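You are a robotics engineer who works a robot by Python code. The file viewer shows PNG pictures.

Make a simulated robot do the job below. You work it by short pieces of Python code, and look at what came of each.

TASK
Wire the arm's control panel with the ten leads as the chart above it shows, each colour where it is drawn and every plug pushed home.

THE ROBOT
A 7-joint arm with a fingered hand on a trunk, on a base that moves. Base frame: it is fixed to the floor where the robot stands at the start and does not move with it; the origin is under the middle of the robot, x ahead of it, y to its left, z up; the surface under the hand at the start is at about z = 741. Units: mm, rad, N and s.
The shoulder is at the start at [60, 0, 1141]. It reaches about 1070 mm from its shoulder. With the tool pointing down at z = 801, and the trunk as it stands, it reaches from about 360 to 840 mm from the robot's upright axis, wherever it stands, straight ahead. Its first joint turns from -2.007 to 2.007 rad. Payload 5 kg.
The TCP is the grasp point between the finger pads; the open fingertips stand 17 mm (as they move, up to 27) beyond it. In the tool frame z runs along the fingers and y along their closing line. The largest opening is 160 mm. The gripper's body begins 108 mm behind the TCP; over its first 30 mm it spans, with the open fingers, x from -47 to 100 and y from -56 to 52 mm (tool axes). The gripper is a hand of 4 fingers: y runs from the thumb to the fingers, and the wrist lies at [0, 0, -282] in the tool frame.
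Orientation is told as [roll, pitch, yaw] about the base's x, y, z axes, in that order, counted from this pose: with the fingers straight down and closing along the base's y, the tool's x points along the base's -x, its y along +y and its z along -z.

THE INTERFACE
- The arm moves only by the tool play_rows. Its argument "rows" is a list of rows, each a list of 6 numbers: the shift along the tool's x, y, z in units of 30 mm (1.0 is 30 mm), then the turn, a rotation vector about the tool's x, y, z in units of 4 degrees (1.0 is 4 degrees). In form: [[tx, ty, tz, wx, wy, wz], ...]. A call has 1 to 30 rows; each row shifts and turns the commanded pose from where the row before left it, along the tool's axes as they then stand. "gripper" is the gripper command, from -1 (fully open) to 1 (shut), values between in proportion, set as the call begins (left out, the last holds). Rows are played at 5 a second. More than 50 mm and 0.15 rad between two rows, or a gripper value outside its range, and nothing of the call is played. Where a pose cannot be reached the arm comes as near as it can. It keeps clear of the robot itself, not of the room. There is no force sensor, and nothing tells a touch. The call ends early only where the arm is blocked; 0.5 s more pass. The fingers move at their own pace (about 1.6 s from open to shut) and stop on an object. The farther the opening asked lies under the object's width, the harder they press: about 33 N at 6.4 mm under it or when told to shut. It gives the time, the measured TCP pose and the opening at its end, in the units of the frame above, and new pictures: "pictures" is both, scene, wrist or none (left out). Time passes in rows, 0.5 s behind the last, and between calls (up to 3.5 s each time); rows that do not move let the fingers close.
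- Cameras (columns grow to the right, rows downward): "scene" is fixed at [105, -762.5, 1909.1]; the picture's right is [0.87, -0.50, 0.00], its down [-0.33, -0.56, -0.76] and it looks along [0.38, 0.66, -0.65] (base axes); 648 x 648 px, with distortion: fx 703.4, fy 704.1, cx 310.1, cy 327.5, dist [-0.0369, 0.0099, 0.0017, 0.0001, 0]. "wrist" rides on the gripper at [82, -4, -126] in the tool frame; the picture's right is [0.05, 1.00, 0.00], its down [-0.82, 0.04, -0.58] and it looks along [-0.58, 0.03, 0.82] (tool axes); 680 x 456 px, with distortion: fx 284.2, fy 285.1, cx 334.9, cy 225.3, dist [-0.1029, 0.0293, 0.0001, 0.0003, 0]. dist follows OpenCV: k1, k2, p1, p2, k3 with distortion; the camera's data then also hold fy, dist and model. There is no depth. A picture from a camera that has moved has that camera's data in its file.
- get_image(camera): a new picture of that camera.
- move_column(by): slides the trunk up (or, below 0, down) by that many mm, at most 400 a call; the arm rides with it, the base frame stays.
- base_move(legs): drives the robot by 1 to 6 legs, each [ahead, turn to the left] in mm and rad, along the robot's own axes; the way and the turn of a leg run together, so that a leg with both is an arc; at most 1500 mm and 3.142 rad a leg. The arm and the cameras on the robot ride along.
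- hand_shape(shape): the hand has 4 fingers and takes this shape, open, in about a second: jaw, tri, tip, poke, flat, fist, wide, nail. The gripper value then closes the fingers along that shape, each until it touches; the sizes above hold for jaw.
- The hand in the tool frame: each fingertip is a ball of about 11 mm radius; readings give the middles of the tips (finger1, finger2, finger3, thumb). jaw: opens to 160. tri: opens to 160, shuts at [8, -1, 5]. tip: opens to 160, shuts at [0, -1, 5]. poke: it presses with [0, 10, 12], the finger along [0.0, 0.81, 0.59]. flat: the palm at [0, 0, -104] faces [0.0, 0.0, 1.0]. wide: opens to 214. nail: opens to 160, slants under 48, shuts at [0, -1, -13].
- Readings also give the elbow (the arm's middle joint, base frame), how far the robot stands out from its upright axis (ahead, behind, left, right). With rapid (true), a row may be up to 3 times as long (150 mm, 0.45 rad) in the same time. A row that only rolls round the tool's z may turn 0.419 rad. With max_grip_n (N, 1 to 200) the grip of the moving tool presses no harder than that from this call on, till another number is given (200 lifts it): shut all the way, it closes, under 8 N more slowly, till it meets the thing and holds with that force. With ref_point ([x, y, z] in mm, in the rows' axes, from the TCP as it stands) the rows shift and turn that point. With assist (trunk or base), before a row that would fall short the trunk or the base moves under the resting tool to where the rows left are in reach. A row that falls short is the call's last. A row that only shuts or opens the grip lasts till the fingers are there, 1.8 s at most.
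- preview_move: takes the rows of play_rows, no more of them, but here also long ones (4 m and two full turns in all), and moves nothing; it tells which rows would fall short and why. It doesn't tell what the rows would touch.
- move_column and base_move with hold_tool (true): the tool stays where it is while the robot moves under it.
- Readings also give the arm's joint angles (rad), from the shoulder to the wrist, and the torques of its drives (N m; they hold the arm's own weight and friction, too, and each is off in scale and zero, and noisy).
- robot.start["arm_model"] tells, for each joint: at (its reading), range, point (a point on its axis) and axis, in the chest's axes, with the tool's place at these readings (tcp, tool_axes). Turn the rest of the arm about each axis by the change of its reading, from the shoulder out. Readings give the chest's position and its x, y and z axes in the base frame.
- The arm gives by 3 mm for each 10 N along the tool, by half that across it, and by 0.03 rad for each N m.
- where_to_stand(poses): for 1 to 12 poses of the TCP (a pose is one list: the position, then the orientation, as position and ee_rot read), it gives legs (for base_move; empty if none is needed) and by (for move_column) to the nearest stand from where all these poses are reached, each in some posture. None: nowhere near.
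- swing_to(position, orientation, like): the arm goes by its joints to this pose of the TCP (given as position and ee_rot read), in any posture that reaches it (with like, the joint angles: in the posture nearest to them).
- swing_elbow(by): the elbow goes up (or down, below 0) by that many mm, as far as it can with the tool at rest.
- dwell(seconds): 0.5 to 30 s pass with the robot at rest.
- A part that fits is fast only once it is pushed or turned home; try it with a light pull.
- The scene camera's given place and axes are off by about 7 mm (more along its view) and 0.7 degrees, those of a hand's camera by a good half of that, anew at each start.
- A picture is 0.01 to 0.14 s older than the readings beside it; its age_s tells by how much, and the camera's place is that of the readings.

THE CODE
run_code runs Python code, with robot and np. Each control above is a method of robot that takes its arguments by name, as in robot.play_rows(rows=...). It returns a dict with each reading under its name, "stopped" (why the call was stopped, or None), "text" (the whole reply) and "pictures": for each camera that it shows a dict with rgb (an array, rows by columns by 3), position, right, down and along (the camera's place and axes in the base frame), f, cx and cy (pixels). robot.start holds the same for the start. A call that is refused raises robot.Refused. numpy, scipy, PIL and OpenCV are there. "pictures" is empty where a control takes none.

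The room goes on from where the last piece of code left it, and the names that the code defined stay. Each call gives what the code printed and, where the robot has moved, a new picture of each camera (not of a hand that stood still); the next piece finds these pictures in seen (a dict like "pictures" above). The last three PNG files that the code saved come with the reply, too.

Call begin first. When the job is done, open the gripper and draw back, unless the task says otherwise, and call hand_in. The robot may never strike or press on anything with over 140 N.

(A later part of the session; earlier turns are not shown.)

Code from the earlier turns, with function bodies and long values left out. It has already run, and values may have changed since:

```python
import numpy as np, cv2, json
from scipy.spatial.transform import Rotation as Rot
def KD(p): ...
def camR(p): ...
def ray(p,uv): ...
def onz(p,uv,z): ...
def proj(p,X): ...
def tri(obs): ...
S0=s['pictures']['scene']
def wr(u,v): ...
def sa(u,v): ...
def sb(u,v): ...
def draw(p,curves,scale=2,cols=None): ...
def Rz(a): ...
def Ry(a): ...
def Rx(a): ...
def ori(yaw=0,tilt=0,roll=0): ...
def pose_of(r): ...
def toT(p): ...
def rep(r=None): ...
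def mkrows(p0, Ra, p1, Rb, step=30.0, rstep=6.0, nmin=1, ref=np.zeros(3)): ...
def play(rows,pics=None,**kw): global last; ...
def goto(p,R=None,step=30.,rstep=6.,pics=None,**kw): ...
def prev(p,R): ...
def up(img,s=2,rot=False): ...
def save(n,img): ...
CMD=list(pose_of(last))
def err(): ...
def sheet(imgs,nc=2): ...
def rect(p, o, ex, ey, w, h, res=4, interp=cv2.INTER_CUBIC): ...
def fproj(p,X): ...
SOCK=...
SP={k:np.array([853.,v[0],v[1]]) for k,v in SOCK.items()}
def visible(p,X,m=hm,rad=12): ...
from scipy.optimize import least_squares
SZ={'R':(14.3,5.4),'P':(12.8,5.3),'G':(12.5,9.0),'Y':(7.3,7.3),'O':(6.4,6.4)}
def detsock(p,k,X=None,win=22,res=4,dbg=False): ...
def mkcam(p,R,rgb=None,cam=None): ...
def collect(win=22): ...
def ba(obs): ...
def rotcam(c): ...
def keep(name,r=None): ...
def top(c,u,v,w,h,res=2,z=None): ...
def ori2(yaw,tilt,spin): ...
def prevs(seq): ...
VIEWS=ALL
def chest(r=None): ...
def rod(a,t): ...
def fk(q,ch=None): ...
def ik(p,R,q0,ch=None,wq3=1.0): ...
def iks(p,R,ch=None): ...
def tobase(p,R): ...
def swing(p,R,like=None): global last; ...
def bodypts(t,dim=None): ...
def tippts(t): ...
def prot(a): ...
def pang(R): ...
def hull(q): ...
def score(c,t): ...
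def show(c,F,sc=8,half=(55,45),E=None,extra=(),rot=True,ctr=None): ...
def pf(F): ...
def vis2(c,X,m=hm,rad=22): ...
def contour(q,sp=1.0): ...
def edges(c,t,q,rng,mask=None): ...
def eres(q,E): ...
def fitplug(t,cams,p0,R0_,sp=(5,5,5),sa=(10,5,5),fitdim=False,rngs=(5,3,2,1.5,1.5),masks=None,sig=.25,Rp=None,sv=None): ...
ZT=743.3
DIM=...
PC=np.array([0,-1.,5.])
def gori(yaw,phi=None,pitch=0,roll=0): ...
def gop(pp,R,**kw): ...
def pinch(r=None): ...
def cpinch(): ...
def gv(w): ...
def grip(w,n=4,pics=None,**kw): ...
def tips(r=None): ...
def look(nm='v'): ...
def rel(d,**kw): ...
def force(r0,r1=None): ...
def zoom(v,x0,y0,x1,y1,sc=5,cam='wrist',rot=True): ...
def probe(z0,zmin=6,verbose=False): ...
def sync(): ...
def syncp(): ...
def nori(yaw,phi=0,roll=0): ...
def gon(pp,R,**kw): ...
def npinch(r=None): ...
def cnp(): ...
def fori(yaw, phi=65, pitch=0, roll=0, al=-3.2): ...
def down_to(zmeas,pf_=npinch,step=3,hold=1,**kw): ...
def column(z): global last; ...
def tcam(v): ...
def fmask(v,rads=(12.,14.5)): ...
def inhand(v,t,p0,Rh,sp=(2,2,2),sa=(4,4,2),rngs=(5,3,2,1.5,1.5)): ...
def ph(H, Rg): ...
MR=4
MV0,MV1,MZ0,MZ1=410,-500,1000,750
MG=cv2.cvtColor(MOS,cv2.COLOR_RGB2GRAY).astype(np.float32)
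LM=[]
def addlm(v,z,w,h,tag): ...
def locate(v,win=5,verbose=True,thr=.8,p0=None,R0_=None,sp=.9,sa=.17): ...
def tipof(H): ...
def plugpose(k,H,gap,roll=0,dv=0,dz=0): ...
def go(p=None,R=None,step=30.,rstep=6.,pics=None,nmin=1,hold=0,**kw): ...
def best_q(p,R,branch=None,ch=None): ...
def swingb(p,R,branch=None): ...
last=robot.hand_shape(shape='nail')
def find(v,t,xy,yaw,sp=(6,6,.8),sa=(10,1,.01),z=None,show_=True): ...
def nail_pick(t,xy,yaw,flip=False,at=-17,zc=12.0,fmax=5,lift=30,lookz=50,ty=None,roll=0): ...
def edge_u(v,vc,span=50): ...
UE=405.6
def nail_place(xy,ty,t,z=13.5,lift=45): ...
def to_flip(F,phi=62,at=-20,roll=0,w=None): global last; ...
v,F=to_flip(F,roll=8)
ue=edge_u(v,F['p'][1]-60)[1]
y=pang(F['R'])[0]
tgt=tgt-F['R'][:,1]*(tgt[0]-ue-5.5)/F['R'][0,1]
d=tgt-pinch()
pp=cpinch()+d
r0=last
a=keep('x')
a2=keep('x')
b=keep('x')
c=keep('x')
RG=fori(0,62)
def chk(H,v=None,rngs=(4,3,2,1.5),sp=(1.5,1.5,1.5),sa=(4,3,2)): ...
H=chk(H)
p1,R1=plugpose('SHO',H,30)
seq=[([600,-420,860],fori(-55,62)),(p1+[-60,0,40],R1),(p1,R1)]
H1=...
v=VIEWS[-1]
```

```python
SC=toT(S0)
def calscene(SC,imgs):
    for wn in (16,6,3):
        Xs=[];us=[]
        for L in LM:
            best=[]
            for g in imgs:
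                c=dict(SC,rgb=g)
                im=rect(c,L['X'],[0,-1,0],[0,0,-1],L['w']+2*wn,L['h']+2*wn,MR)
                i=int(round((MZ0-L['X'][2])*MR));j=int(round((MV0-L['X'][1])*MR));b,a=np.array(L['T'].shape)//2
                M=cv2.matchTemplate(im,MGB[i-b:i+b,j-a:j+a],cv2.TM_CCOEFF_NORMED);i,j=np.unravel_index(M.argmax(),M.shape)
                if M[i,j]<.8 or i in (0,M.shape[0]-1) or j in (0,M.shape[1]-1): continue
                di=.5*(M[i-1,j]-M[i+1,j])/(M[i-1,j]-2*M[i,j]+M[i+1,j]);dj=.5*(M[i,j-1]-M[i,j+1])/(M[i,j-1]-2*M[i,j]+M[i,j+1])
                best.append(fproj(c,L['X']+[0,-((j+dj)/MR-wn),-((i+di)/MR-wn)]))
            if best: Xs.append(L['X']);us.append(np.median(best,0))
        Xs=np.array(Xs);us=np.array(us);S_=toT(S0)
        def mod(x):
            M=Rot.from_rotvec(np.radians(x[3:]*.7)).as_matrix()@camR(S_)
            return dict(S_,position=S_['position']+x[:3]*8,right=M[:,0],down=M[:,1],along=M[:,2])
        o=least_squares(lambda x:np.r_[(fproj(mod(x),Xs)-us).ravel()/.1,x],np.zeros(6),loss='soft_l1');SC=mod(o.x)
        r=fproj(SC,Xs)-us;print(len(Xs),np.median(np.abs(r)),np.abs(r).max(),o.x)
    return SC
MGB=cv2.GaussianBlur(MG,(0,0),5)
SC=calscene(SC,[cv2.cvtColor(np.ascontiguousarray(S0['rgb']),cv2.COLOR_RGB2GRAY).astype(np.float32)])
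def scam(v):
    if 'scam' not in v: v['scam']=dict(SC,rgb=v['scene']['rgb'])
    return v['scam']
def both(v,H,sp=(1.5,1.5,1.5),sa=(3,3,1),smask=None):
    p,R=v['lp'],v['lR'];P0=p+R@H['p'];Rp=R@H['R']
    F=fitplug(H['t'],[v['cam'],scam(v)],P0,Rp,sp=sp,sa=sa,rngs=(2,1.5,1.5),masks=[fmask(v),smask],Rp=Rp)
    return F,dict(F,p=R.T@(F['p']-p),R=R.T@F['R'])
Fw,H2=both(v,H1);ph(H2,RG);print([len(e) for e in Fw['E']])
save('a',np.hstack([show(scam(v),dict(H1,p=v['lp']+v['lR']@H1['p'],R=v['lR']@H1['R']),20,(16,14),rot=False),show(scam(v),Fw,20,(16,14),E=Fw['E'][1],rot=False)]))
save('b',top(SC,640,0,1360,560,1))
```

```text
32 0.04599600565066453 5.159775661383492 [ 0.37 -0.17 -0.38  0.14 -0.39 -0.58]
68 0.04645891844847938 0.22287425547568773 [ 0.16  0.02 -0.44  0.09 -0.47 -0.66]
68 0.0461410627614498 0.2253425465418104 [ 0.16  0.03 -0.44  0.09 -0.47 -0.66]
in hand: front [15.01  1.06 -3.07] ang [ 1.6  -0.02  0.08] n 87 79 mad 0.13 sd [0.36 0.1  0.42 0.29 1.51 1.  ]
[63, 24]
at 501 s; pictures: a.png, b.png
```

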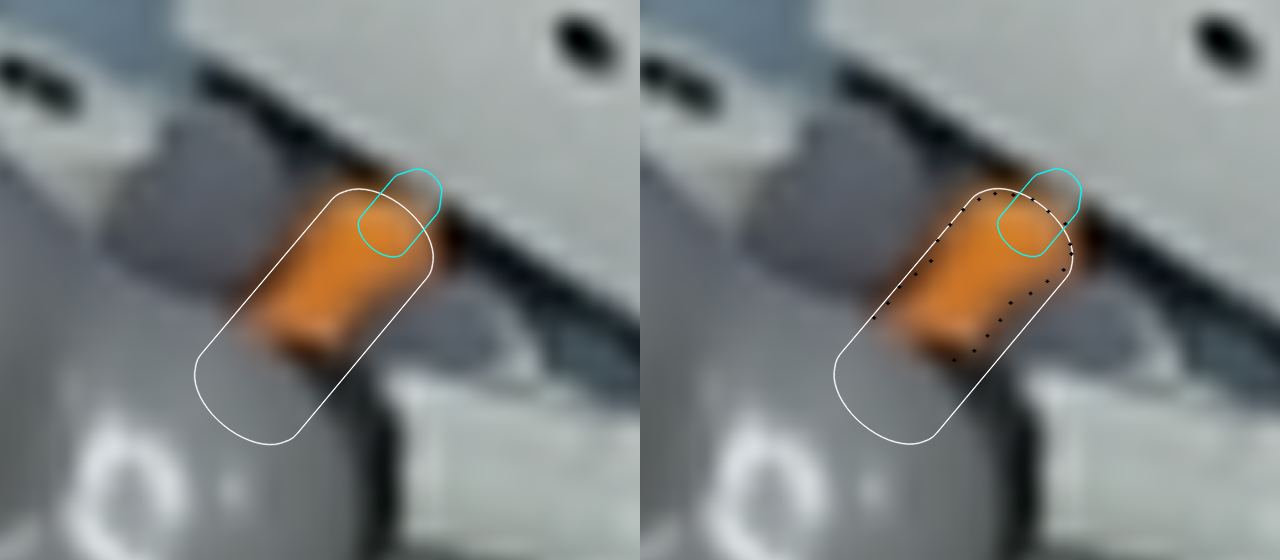

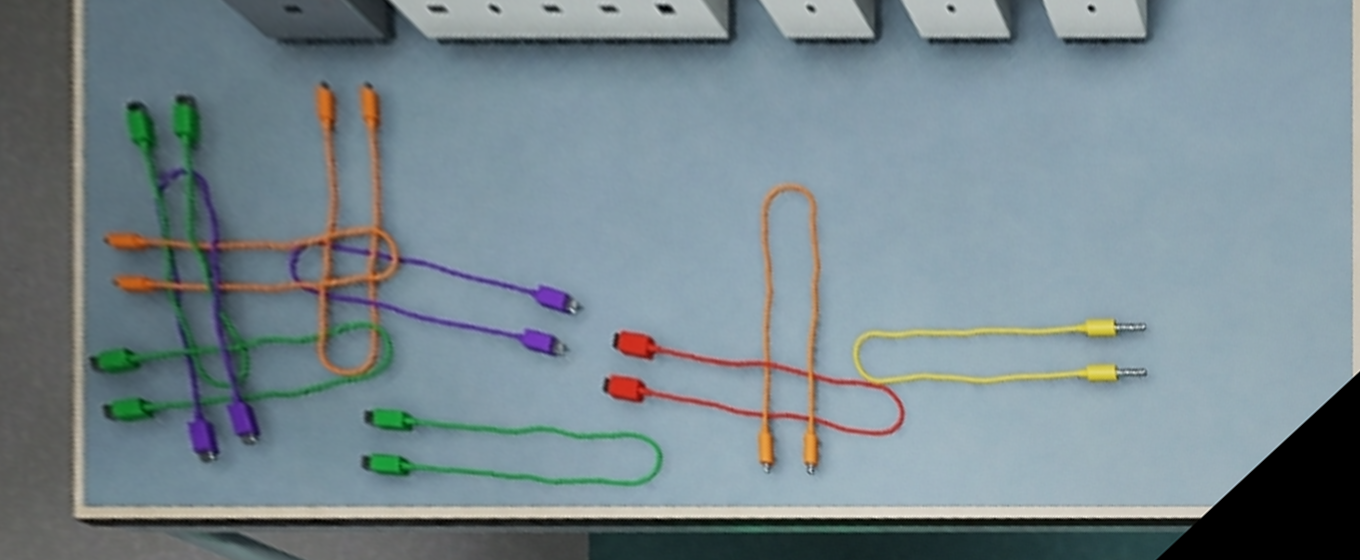

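```python
def state(k,H,v=None,quiet=False,sp=(1.5,1.5,1.5),sa=(4,2,1.5),pics='wrist'):
    if v is None: go(pics=pics);v=keep('s')
    locate(v,verbose=False)
    H2=inhand(v,H['t'],H['p'],H['R'],sp=sp,sa=sa,rngs=(3,2,1.5,1.5))
    p,R=v['lp'],v['lR'];tip=p+R@tipof(H2)-SP[k];Rw=R@H2['R']
    if not quiet: print('tip',tip,'ang',pang(Rw),'| hand',RG@(H2['p']-PC),pang(RG@H2['R']),'inl',H2['inl'],'marks',v['ln'],'open',v['r']['opening'])
    v['H']=H2
    return v,H2,tip,Rw
def correct(k,v,H,tip,Rw,gap,dz=0,dv=0,rot=True,step=4):
    # relative move that brings the tip to the wanted place
    a=pang(Rw)
    if H['t'] in 'OY': dR=Rw.copy();dR=(prot([a[0],a[1],0])).T
    else: dR=Rw.T
    if not rot: dR=np.eye(3)
    R=dR@CMD[1];t=tipof(H)
    p=CMD[0]+CMD[1]@t+(np.array([-gap,dv,dz])-tip)-R@t
    go(p,R,step=step,rstep=1.5,hold=1)
def sview(k,v,sc=6,half=(45,42)):
    H=v['H'];c=tcam(v);w,h=SZ[SOCK[k][2]]
    if SOCK[k][2] in 'OY': t=np.linspace(0,2*np.pi,30);o=np.c_[0*t,w/2*np.cos(t),w/2*np.sin(t)]
    else: o=np.array([[0,a*w/2,b*h/2] for a,b in [(1,1),(1,-1),(-1,-1),(-1,1),(1,1)]])
    o=(SP[k]+o-v['lp'])@v['lR']
    return show(c,H,sc,half,extra=[o],rot=False,ctr=fproj(c,H['p']-4*H['R'][:,0]))
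H=H2;k='SHO'
ims=[]
for gap in (8,4,1.5):
    v,H1,tip,Rw=state(k,H);ims.append(sview(k,v))
    correct(k,v,H1,tip,Rw,gap,rot=gap>5)
v,H1,tip,Rw=state(k,H);ims.append(sview(k,v));save('a',sheet(ims))
```

```text
tip [-29.6    1.68   2.88] ang [ 1.96 -0.04 -0.  ] | hand [14.82  1.09 -2.8 ] [ 1.64 -0.24  0.09] inl 61 marks 7 open 7.1
tip [-7.54 -0.09  0.03] ang [ 0.07 -0.19  0.08] | hand [14.83  1.09 -2.86] [ 1.65 -0.39  0.09] inl 60 marks 6 open 7.1
tip [-4.31 -0.42  0.26] ang [ 0.07 -0.21  0.07] | hand [14.88  1.09 -2.92] [ 1.64 -0.41  0.09] inl 60 marks 6 open 7.1
tip [-1.48 -0.15  0.31] ang [ 0.12 -0.32  0.07] | hand [14.71  1.13 -2.71] [ 1.71 -0.47  0.1 ] inl 61 marks 5 open 7.1
at 506 s; pictures: scene, wrist, a.png
```

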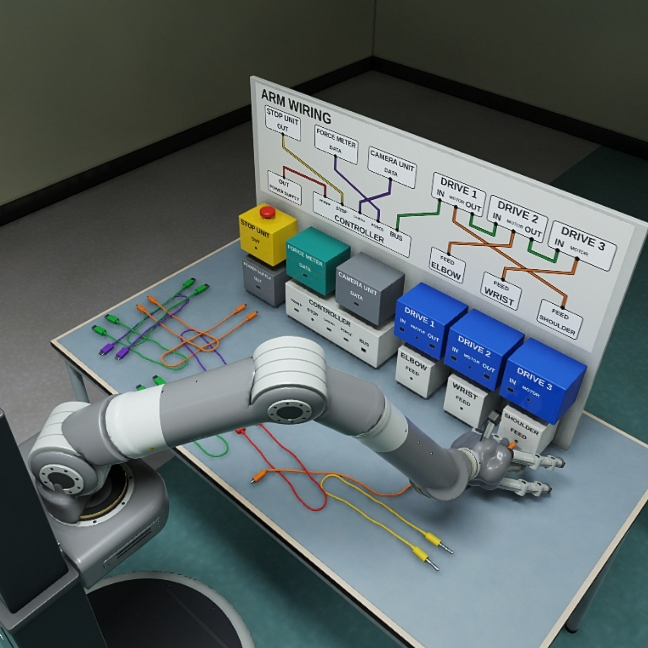

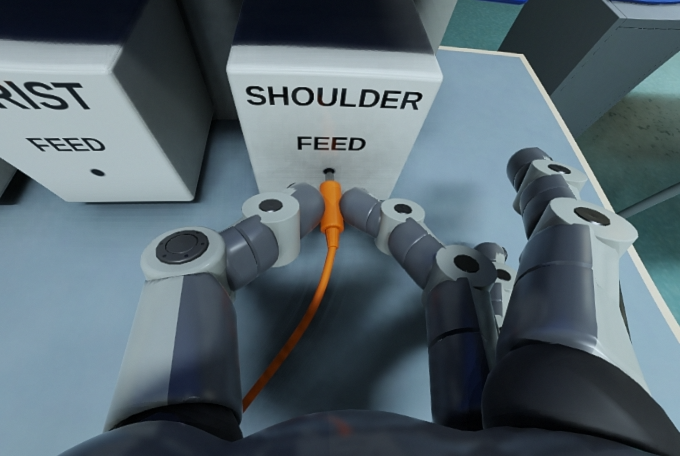

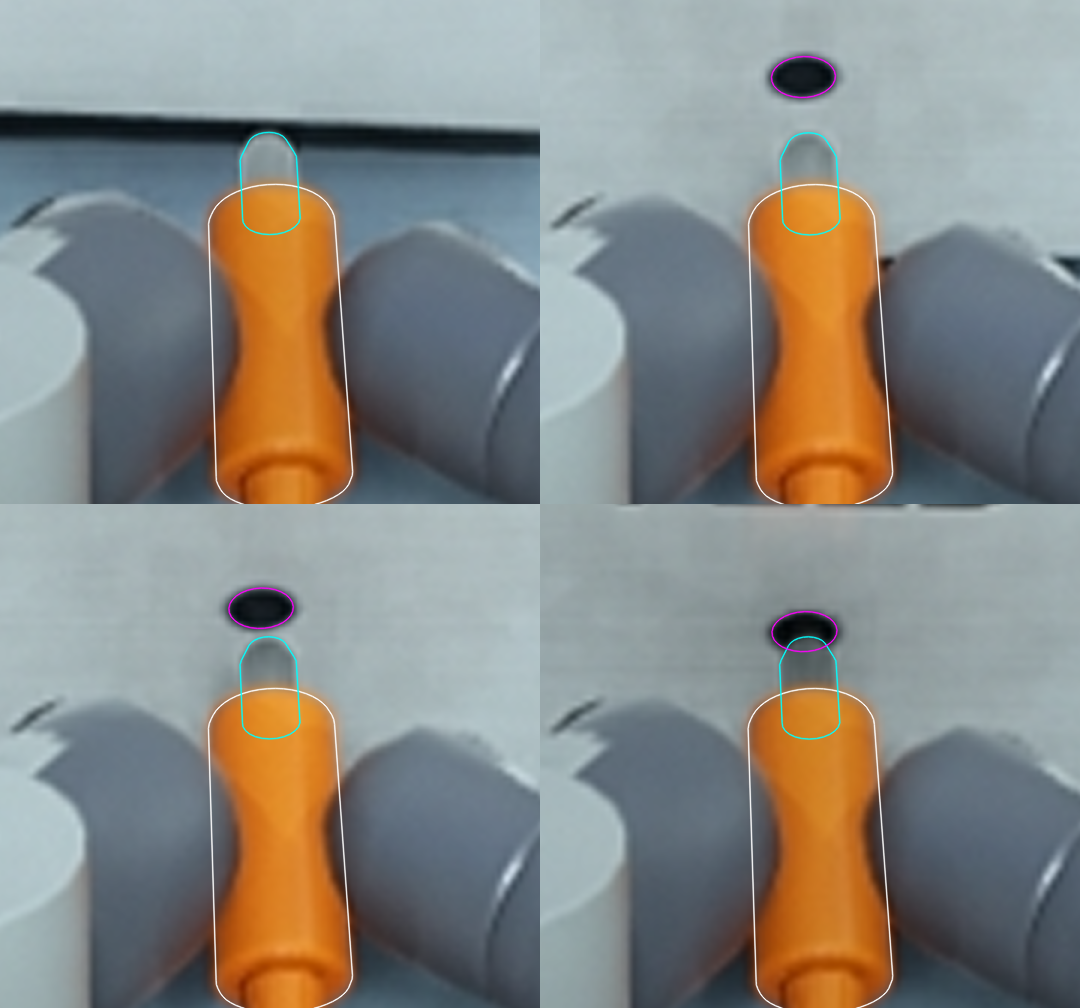

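```python
r0=last;ims=[]
for i in range(6):
    rel([1.5,0,0],pics='wrist');v=keep('s');print('F',force(r0),end=' ');v,H1,tip,Rw=state(k,H,v);ims.append(sview(k,v,5))
    if force(r0)[0]<-7: break
save('a',sheet(ims,3))
```

```text
F [ 0.4  -0.23 -0.38] tip [-0.77  0.22  0.85] ang [-0.2   0.9   0.16] | hand [14.67  1.04 -2.15] [1.39 0.74 0.16] inl 62 marks 5 open 7.1
F [-1.57  0.01 -0.29] tip [0.72 0.08 1.  ] ang [0.35 0.44 0.06] | hand [14.24  1.11 -2.  ] [1.93 0.29 0.07] inl 62 marks 5 open 7.1
F [-1.96  0.09 -0.33] tip [0.97 0.19 1.2 ] ang [0.45 0.34 0.06] | hand [13.99  1.24 -1.96] [2.02 0.18 0.08] inl 54 marks 5 open 6.4
F [-4.    0.47  0.1 ] tip [1.91 0.08 1.05] ang [0.55 0.32 0.05] | hand [13.89  1.26 -2.04] [2.14 0.15 0.06] inl 54 marks 5 open 6.4
F [-5.15  0.87  0.56] tip [2.43 0.14 1.03] ang [1.02 0.32 0.04] | hand [13.91  1.42 -2.16] [2.64 0.16 0.06] inl 53 marks 5 open 6.4
F [-4.56 -0.4  -0.51] tip [3.06 0.08 0.93] ang [0.13 0.47 0.09] | hand [13.7   1.11 -1.94] [1.75 0.32 0.08] inl 53 marks 5 open 6.5
at 509 s; pictures: scene, wrist, a.png
```

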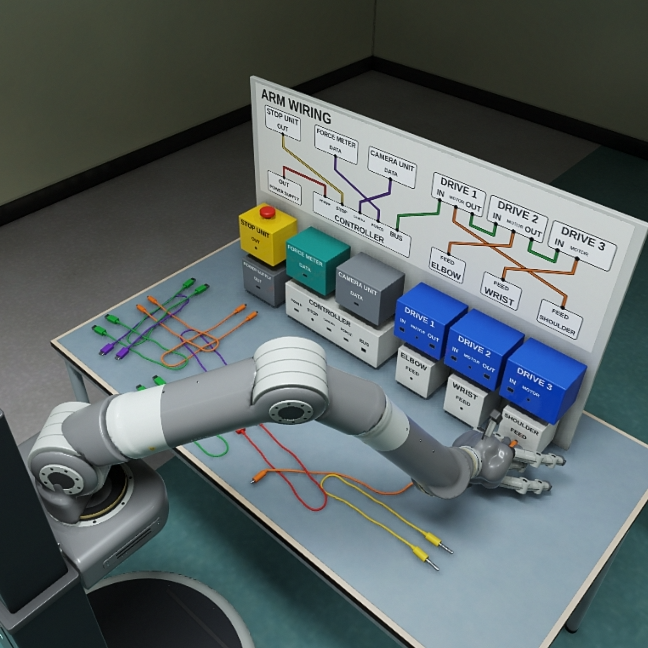

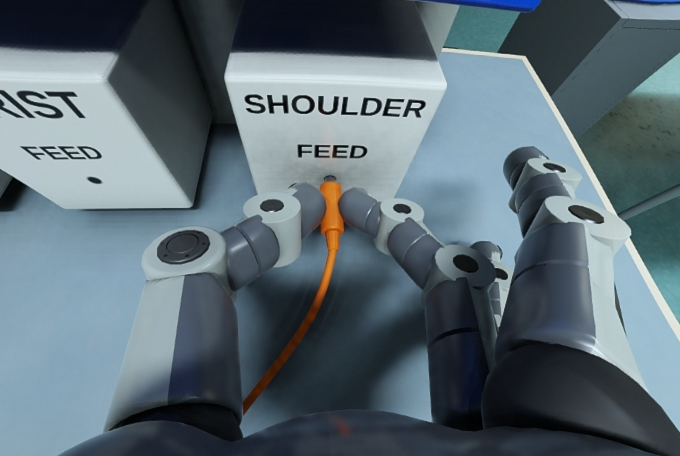

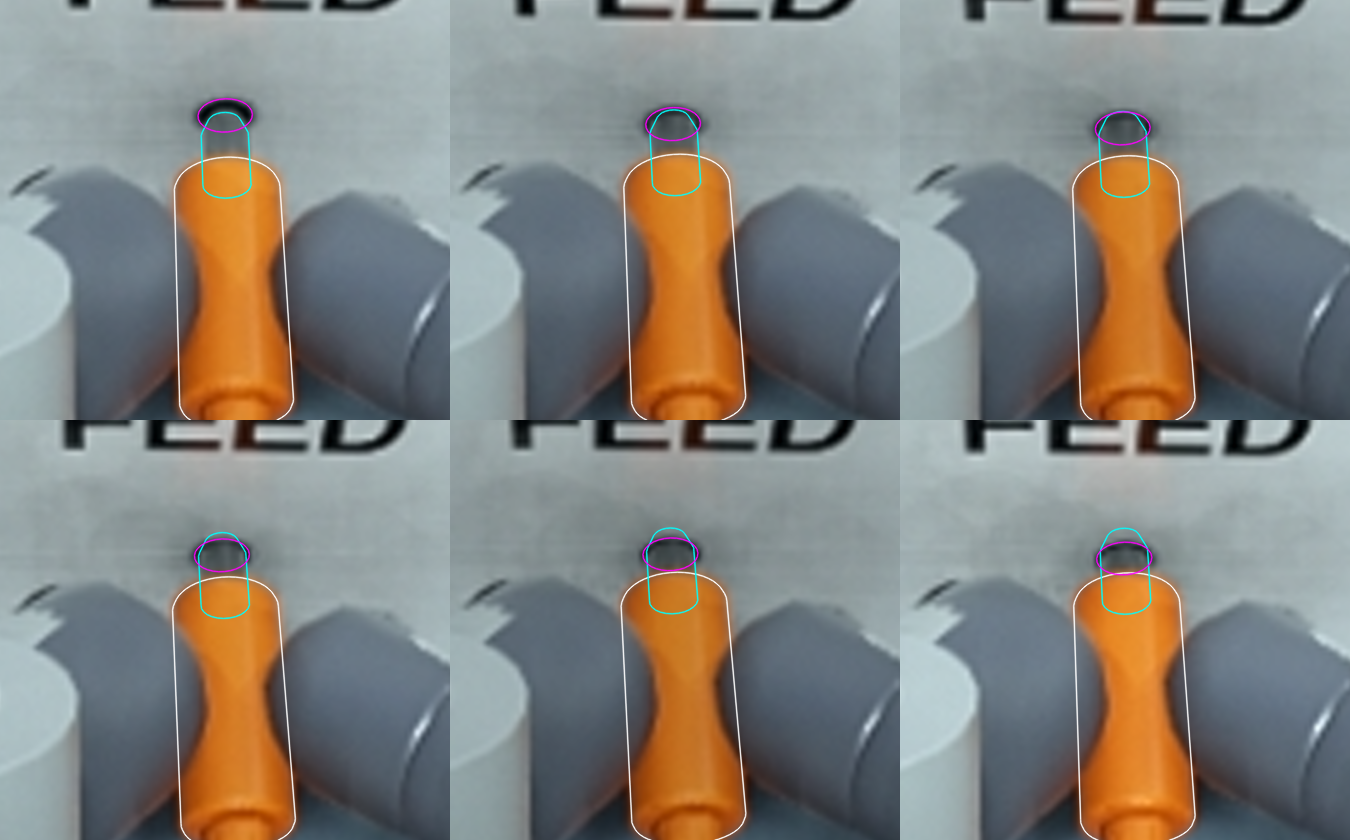

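```python
ims=[]
grip(None,3,max_grip_n=20)
for d in (4,4):
    rel([d,0,0],step=1,hold=1,pics='wrist');v=keep('s');print('F',force(r0),err()[0],end=' ');v,H1,tip,Rw=state(k,H1,v);ims.append(sview(k,v,6))
save('a',sheet(ims,2));print(last['fingertips'])
```

```text
F [-10.25   1.12   1.04] [-4.67  1.12  1.81] tip [4.24 0.17 1.22] ang [1.37 0.7  0.2 ] | hand [12.77  1.18 -1.51] [3.   0.71 0.11] inl 51 marks 5 open 7.5
F [-13.52   1.87   1.06] [-4.47  0.49  2.11] tip [7.1  0.22 1.18] ang [1.45 0.61 0.15] | hand [12.82  1.15 -1.78] [2.96 0.64 0.09] inl 51 marks 5 open 7.9
[[30.2, 94.4, 4.8], [0.0, 11.0, 6.2], [-29.7, 95.3, 3.6], [0.2, -15.9, 3.3]]
at 512 s; pictures: scene, wrist, a.png
```

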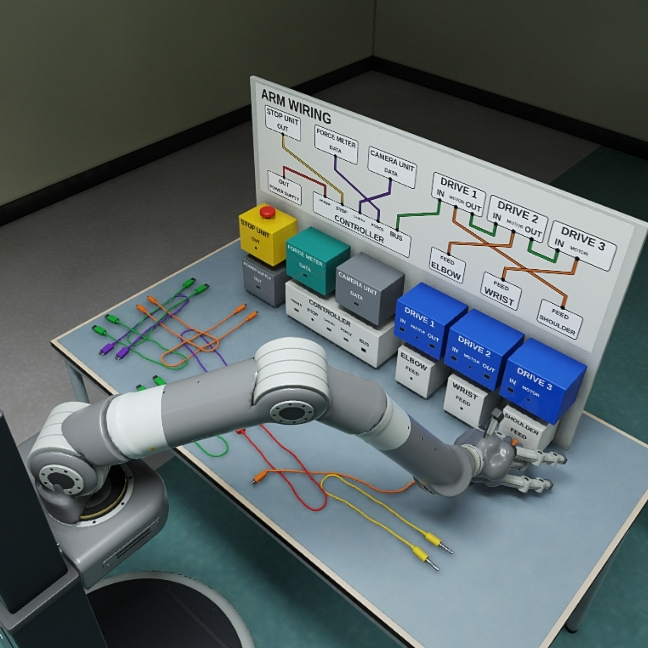

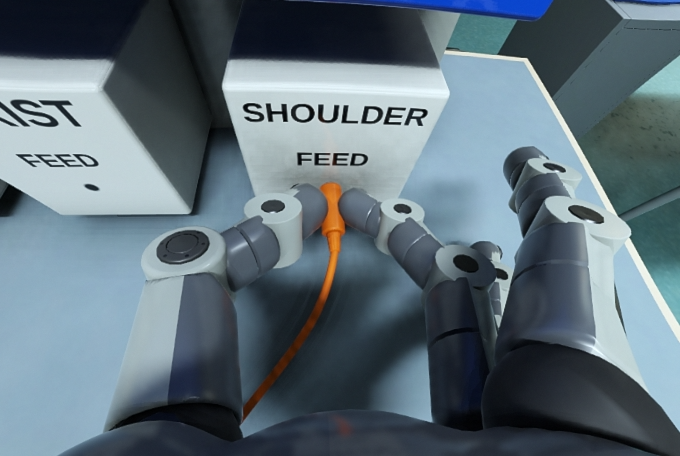

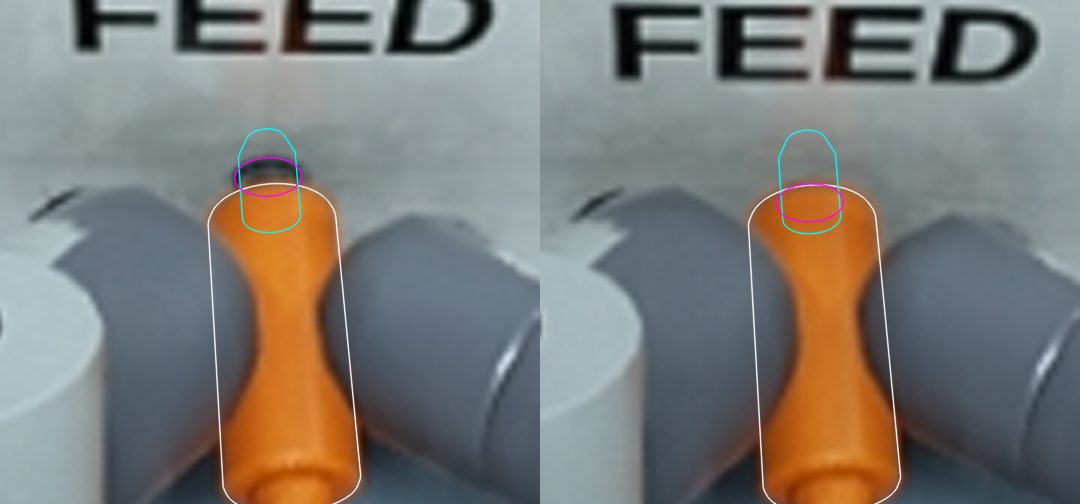

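```python
def depth(v,H,k):
    # where the body's front lies along the socket's axis (0 = flush), assuming it is on the axis
    P=v['lp']+v['lR']@H['p'];o=v['cam']['position'];d=P-o
    return (o+d*(SP[k][2]-o[2])/d[2])[0]-SP[k][0]
print(depth(v,H1,k))
rel([4,0,0],step=1,hold=1,pics='wrist');v=keep('s');print('F',force(r0),err()[0],end=' ');v,H1,tip,Rw=state(k,H1,v);print(depth(v,H1,k));ims=[sview(k,v,6)]
syncp();go(pics='wrist',hold=1);v=keep('s');print('F',force(r0),err()[0],end=' ');v,H1,tip,Rw=state(k,H1,v);print(depth(v,H1,k))
grip(20,4,pics='wrist',max_grip_n=20);v=keep('s');print('F',force(r0),err()[0],end=' ');v,H1,tip,Rw=state(k,H1,v,sp=(3,3,3));print(depth(v,H1,k));ims.append(sview(k,v,6))
save('a',sheet(ims,2))
```

```text
-1.6724758579350691
F [-18.17   1.87   0.34] [-7.97  0.45  1.91] tip [7.35 0.3  1.2 ] ang [1.71 0.54 0.14] | hand [12.57  1.14 -1.55] [2.97 0.63 0.09] inl 51 marks 5 open 8.7
-1.401228515992102
F [-19.05   2.26   0.98] [0. 0. 0.] tip [7.21 0.28 1.37] ang [1.65 0.39 0.1 ] | hand [12.4   1.13 -1.35] [2.87 0.47 0.05] inl 51 marks 5 open 8.7
-1.4139230336913897
F [-15.49  -2.9   -0.22] [-0.51 -3.81  0.7 ] tip [7.47 0.34 1.2 ] ang [ 3.74  0.99 -0.05] | hand [12.21  3.73 -1.27] [ 5.24  1.16 -0.1 ] inl 93 marks 4 open 19.4
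-1.3181229425352967
at 516 s; pictures: scene, wrist, a.png
```

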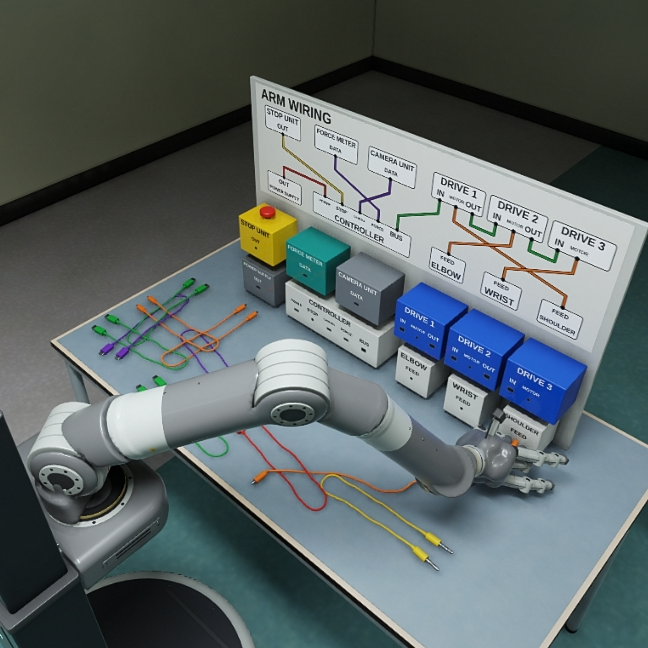

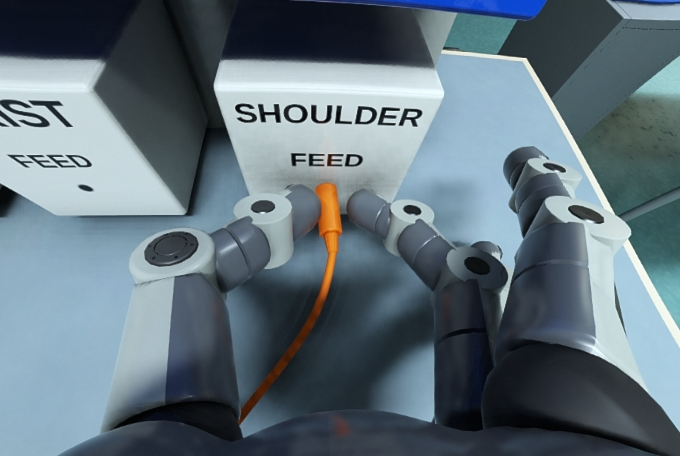

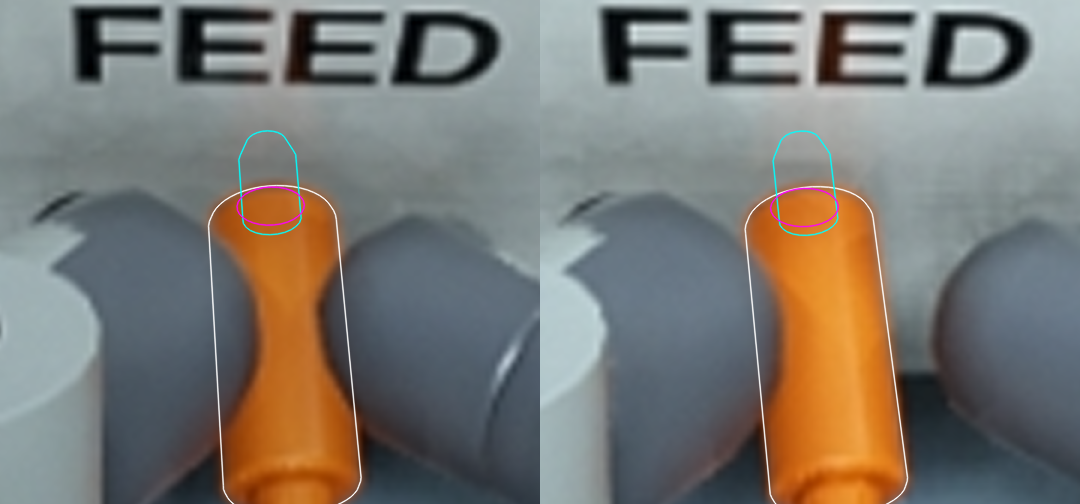

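```python
rel([-14,0,0],step=3,hold=2,pics='wrist');v=keep('s');print('F',force(r0),err()[0]);r0=last
def seated(k,v,d0=-1.,verbose=True):
    t=SOCK[k][2];locate(v,verbose=False);m=fmask(v)
    F=fitplug(t,[v['cam']],SP[k]+[d0,0,0],np.eye(3),sp=(4,.3,.2),sa=(3,2,1),rngs=(5,3,2,1.5),masks=[m])
    if verbose: print(k,'seat',F['p']-SP[k],'ang',pang(F['R']),'inl',F['inl'],'marks',v['ln'],'| pinch',v['lp']+v['lR']@PC-SP[k])
    v['H']=dict(F,p=v['lR'].T@(F['p']-v['lp']),R=v['lR'].T@F['R'])
    return F
F=seated(k,v);ims=[sview(k,v,5)]
pw=v['lp']+v['lR']@PC-SP[k]
rel(np.array([-21.5,0,0.3])-pw,step=3,hold=1);r0=last
grip(None,8,max_grip_n=25,pics='wrist');v=keep('s');F=seated(k,v);print(force(r0),last['opening'])
for d in (5,4,3):
    rel([d,0,0],step=1.5,hold=1,pics='wrist');v=keep('s');print('F',force(r0),end=' ');F=seated(k,v)
ims.append(sview(k,v,5))
rel([-12,0,0],step=3,hold=1,pics='wrist');v=keep('s');print('F',force(r0),end=' ');F=seated(k,v);ims.append(sview(k,v,5))
save('a',sheet(ims,3))
```

```text
Traceback (most recent call last):
  File "code50", line 2, in <module>
    rel([-14,0,0],step=3,hold=2,pics='wrist');v=keep('s');print('F',force(r0),err()[0]);r0=last
    ~~~^^^^^^^^^^^^^^^^^^^^^^^^^^^^^^^^^^^^^^
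  File "code20", line 2, in rel
    def rel(d,**kw): return go(CMD[0]+np.array(d,float),**kw)
                            ~~^^^^^^^^^^^^^^^^^^^^^^^^^^^^^^^
  File "code40", line 9, in go
    sync();raise RuntimeError('move fell short %s %s %s | %s'%(e[0],e[1],r['joint angles'],r['text'][:200]))
           ^^^^^^^^^^^^^^^^^^^^^^^^^^^^^^^^^^^^^^^^^^^^^^^^^^^^^^^^^^^^^^^^^^^^^^^^^^^^^^^^^^^^^^^^^^^^^^^^^
RuntimeError: move fell short [10.04  0.03 -1.2 ] [ 0.05 -0.05  0.01] [0.948, 0.991, 0.269, 1.562, -0.944, -0.611, 2.159] | clock: 517.7
position: [937.5, -164.5, 792.8]
ee_rot: [0.054, 1.085, -2.88]
opening: 21.3
shape: tip
fingertips: [[30.1, 109.6, -2.4], [0.8, 19.8, 5.6], [-30.5, 109.8, -4.3], [-0.5, -23.4, 3.7]]
joint
at 518 s; pictures: scene, wrist
```

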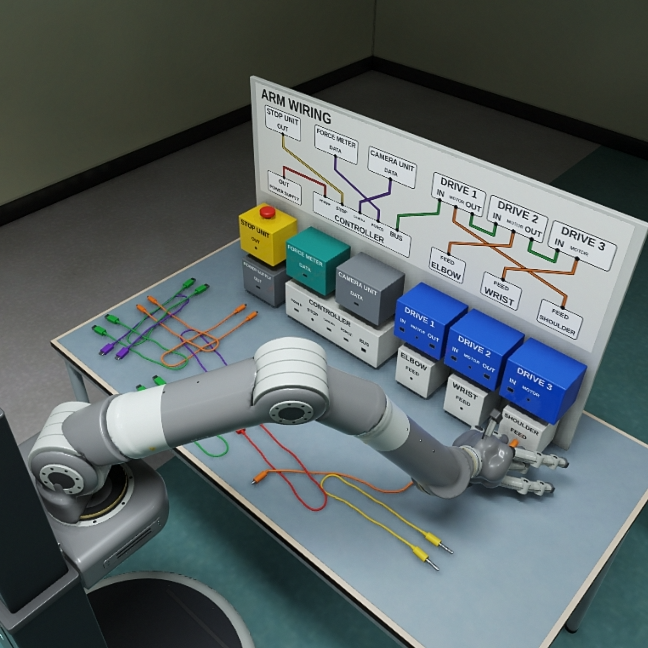

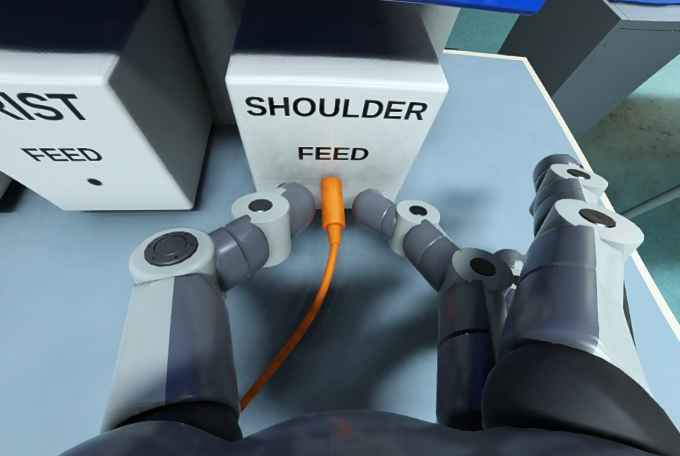

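```python
def seated(k,v,d0=-1.,verbose=True):
    t=SOCK[k][2];locate(v,verbose=False);m=fmask(v)
    F=fitplug(t,[v['cam']],SP[k]+[d0,0,0],np.eye(3),sp=(4,.3,.2),sa=(3,2,1),rngs=(5,3,2,1.5),masks=[m])
    if verbose: print(k,'seat',F['p']-SP[k],'ang',pang(F['R']),'inl',F['inl'],'marks',v['ln'],'| pinch',v['lp']+v['lR']@PC-SP[k])
    v['H']=dict(F,p=v['lR'].T@(F['p']-v['lp']),R=v['lR'].T@F['R'])
    return F
def snap():
    go(pics='wrist');return keep('s')
v=snap();F=seated(k,v);ims=[sview(k,v,5)]
pw=v['lp']+v['lR']@PC-SP[k]
rel(np.array([-21.5,0,0.3])-pw,step=3,hold=1);r0=last
grip(None,8,max_grip_n=25,pics='wrist');v=keep('s');F=seated(k,v);print(force(r0),last['opening'])
for d in (4,3,3):
    play(mkrows(CMD[0],CMD[1],CMD[0]+[d,0,0],CMD[1],1.5)+[[0]*6],'wrist');CMD[0]=CMD[0]+[d,0,0];v=keep('s');print('F',force(r0),end=' ');F=seated(k,v)
ims.append(sview(k,v,5))
rel([-9,0,0],step=3,hold=1,pics='wrist');v=keep('s');print('F',force(r0),end=' ');F=seated(k,v);ims.append(sview(k,v,5))
save('a',sheet(ims,3))
```

```text
SHO seat [-1.4  -0.07  0.08] ang [1.12 1.04 0.02] inl 126 marks 5 | pinch [-18.39   0.01   2.76]
SHO seat [-1.27 -0.05  0.06] ang [ 0.99  1.56 -0.02] inl 61 marks 5 | pinch [-21.18   0.12   0.68]
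[0.92 1.44 1.27] 9.8
F [-3.44  1.47  0.73] SHO seat [-1.47 -0.15  0.07] ang [ 1.5   1.85 -0.03] inl 61 marks 5 | pinch [-20.65  -0.18   0.11]
F [-10.06   3.14   2.12] SHO seat [-1.39 -0.18  0.09] ang [2.18 1.98 0.02] inl 61 marks 5 | pinch [-20.03  -0.33  -0.32]
F [-11.18   2.88   0.7 ] SHO seat [-0.84 -0.26  0.09] ang [2.22 1.95 0.03] inl 61 marks 5 | pinch [-19.28  -0.49  -0.  ]
F [-0.81  0.63  1.76] SHO seat [-0.68 -0.19  0.07] ang [ 1.03  1.71 -0.08] inl 61 marks 5 | pinch [-20.04   0.13   0.34]
at 525 s; pictures: scene, wrist, a.png
```

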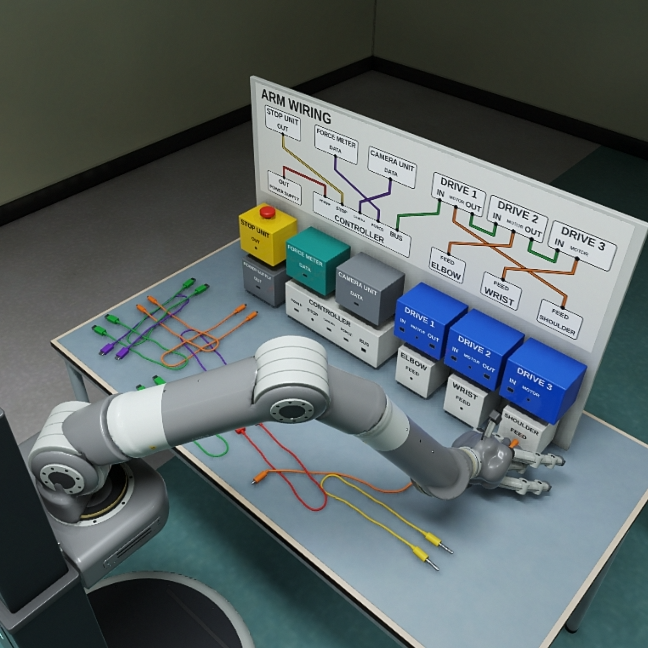

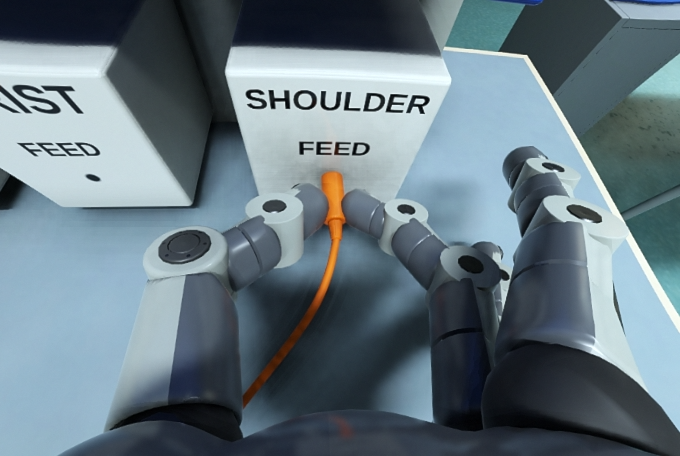

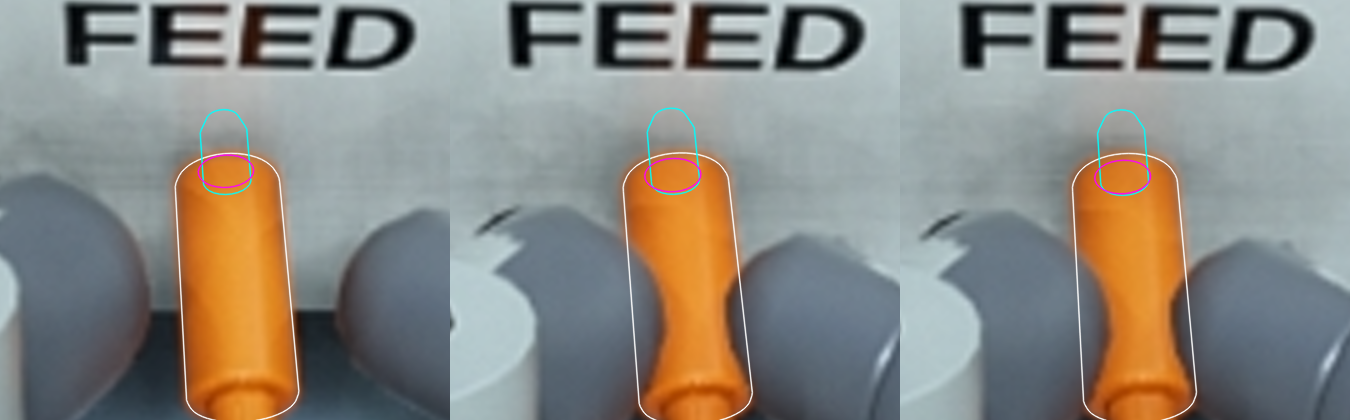

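```python
def push(d,step=1.5,hold=1,pics='wrist',**kw):
    d=np.array([d,0,0.]) if np.isscalar(d) else np.array(d,float)
    play(mkrows(CMD[0],CMD[1],CMD[0]+d,CMD[1],step)+[[0]*6]*hold,pics,**kw);CMD[0]=CMD[0]+d
    if last['stopped']: raise RuntimeError(last['stopped'])
    return keep('s') if pics else None
for d in (13,4,4,-20,-4,3):
    v=push(d,step=2.5);print(d,'F',force(r0),end=' ');F=seated(k,v)
save('a',sview(k,v,6))
```

```text
13 F [-17.94   3.09   2.15] SHO seat [-0.6  -0.18  0.1 ] ang [2.2  1.89 0.02] inl 60 marks 5 | pinch [-18.43  -0.33   0.06]
4 F [-24.55   3.98   2.43] SHO seat [-0.61 -0.2   0.11] ang [2.   1.34 0.  ] inl 51 marks 5 | pinch [-17.65  -0.29  -0.14]
4 F [-30.48   5.87   4.43] SHO seat [-0.52 -0.14  0.12] ang [1.94 1.5  0.02] inl 51 marks 5 | pinch [-15.72  -0.23   0.04]
-20 F [1.99 0.12 1.75] SHO seat [-0.58 -0.02  0.11] ang [0.17 2.15 0.05] inl 54 marks 5 | pinch [-17.46   0.31   0.45]
-4 F [ 7.97 -0.51  0.29] SHO seat [-1.75  0.03  0.09] ang [0.02 1.76 0.02] inl 57 marks 5 | pinch [-19.27   0.58   0.73]
3 F [ 3.67 -0.05  0.79] SHO seat [-2.04 -0.02  0.09] ang [0.53 1.88 0.06] inl 54 marks 5 | pinch [-19.29   0.35   0.62]
at 532 s; pictures: scene, wrist, a.png
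```

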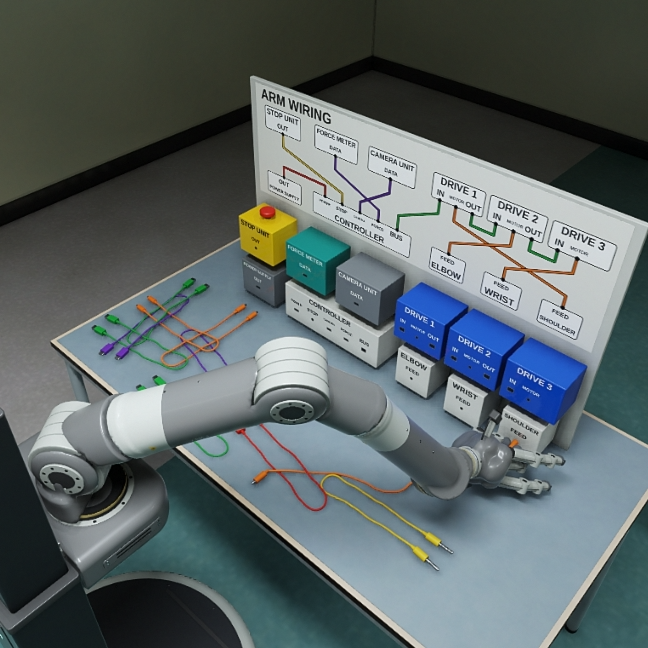

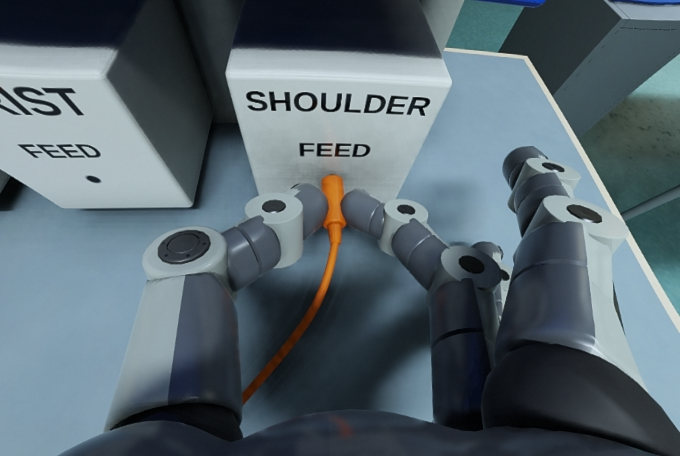

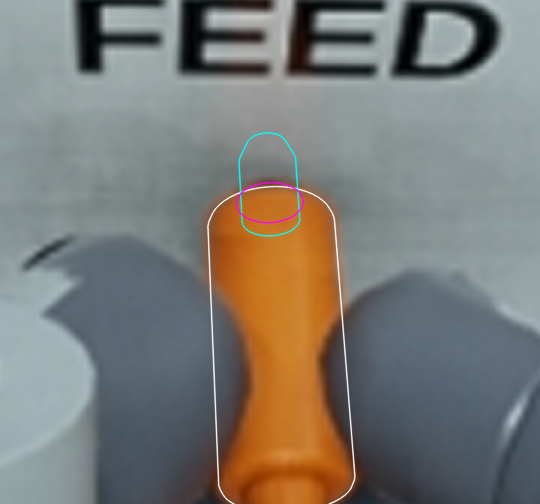

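```python
def home(k,fmax=19,grip_n=25,at=-21.5,wopen=7,back=25,regrip=True,dzp=0.3):
    t=SOCK[k][2];W=DIM[t][1]
    if regrip:
        grip(W+wopen,4,max_grip_n=200);v=snap();F=seated(k,v,d0=-2.)
        pw=v['lp']+v['lR']@PC-SP[k]
        rel(np.array([at+(F['p']-SP[k])[0],0,dzp])-pw,step=3,hold=1)
    r0=last
    grip(None,6,max_grip_n=grip_n)
    tot=0;hist=[]
    for d in (9,4,3,3,3,3,3):
        v=push(d,step=2.);tot+=d;f=force(r0);F=seated(k,v,verbose=False);s_=(F['p']-SP[k])[0];pw=v['lp']+v['lR']@PC-SP[k]
        hist.append((f[0],s_,pw[0]))
        if f[0]<-fmax and len(hist)>1 and abs(hist[-1][1]-hist[-2][1])<.25: break
        if f[0]<-fmax-10: break
    print('push (F,seat,pinch)',np.round(hist,1).tolist(),'ang',pang(F['R']))
    push(-(-f[0]-5)/1.5,step=3,pics=None);print('eased',force(r0))
    grip(W+wopen,4,max_grip_n=200,pics=None)
    push(-5,step=3,pics=None);v=snap();F=seated(k,v);im=sview(k,v,5)
    push(-back,step=5,pics=None);syncp()
    return im
push(3,pics=None)
im=home(k);save('a',im)
```

```text
SHO seat [-2.15 -0.1   0.11] ang [0.51 1.37 0.03] inl 128 marks 5 | pinch [-17.6    0.19   0.36]
push (F,seat,pinch) [[-10.8, -1.6, -21.7], [-15.0, -1.3, -20.9], [-19.1, -1.2, -20.2]] ang [ 1.99  1.82 -0.02]
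eased [-4.98  0.51  1.23]
SHO seat [-0.8  -0.09  0.09] ang [ 1.21  2.49 -0.02] inl 106 marks 5 | pinch [-22.3   -0.75  -0.07]
at 546 s; pictures: scene, wrist, a.png
```

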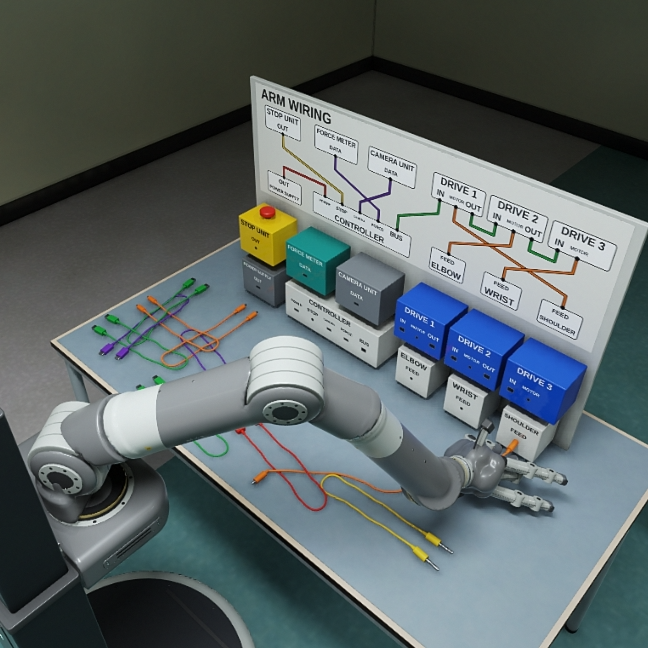

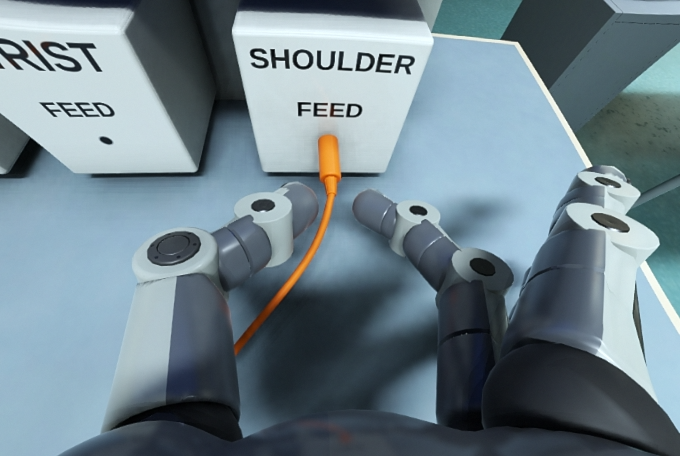

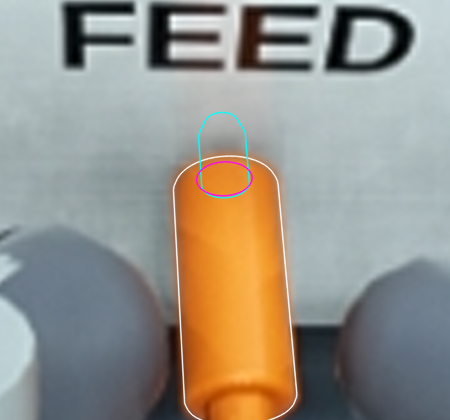

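```python
def inspect(ks,vs,verbose=True):
    out={};ims=[]
    for k in ks:
        t=SOCK[k][2];cams=[];ms=[]
        for v in vs:
            if v.get('ln',0)<3: continue
            m=v.get('mask');q=fproj(v['cam'],SP[k]+np.array([[0,0,0],[-28,0,0]]))
            if (q<12).any() or (q[:,0]>668).any() or (q[:,1]>172).any() or np.linalg.norm(v['cam']['position']-SP[k])>330: continue
            cams.append(v['cam'])
        if not cams: print(k,'not seen');continue
        F=fitplug(t,cams,SP[k]+[-1,0,0],np.eye(3),sp=(4,.4,.4),sa=(3,3,2),rngs=(5,3,2,1.5))
        print(k,'seat',F['p']-SP[k],'ang',pang(F['R']),'views',len(cams),'inl',F['inl'],'/',F['n'],'sd %.2f'%F['sd'][0]);out[k]=F
        ims+=[show(c,F,5,(34,30),rot=False) for c in cams]
    return out,ims
rel([-25,0,45],step=8)
vs=[]
for dv in (-100,0,110):
    gop(SP[k]+[-75,dv,40],fori(0,62),hold=1,pics='wrist');v=keep('i');locate(v);vs.append(v)
out,ims=inspect([k],vs);save('a',sheet(ims,3))
```

```text
loc n 4 res 0.01/0.04 dp [-0.4  -0.52 -0.37] dR [-0.05  0.06  0.02] sd [0.39 0.14 0.32]
loc n 7 res 0.03/0.15 dp [ 1.14 -0.29  0.58] dR [-0.1  -0.08 -0.15] sd [0.17 0.13 0.2 ]
loc n 10 res 0.05/0.24 dp [ 1.81  0.83 -0.13] dR [-0.01 -0.11 -0.08] sd [0.05 0.07 0.13]
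SHO not seen
Traceback (most recent call last):
  File "code54", line 20, in <module>
    out,ims=inspect([k],vs);save('a',sheet(ims,3))
                                     ~~~~~^^^^^^^
  File "code7", line 22, in sheet
    return np.vstack([np.hstack(imgs[k:k+nc]) for k in range(0,len(imgs),nc)])
           ~~~~~~~~~^^^^^^^^^^^^^^^^^^^^^^^^^^^^^^^^^^^^^^^^^^^^^^^^^^^^^^^^^^
ValueError: need at least one array to concatenate
at 551 s; pictures: scene, wrist
```

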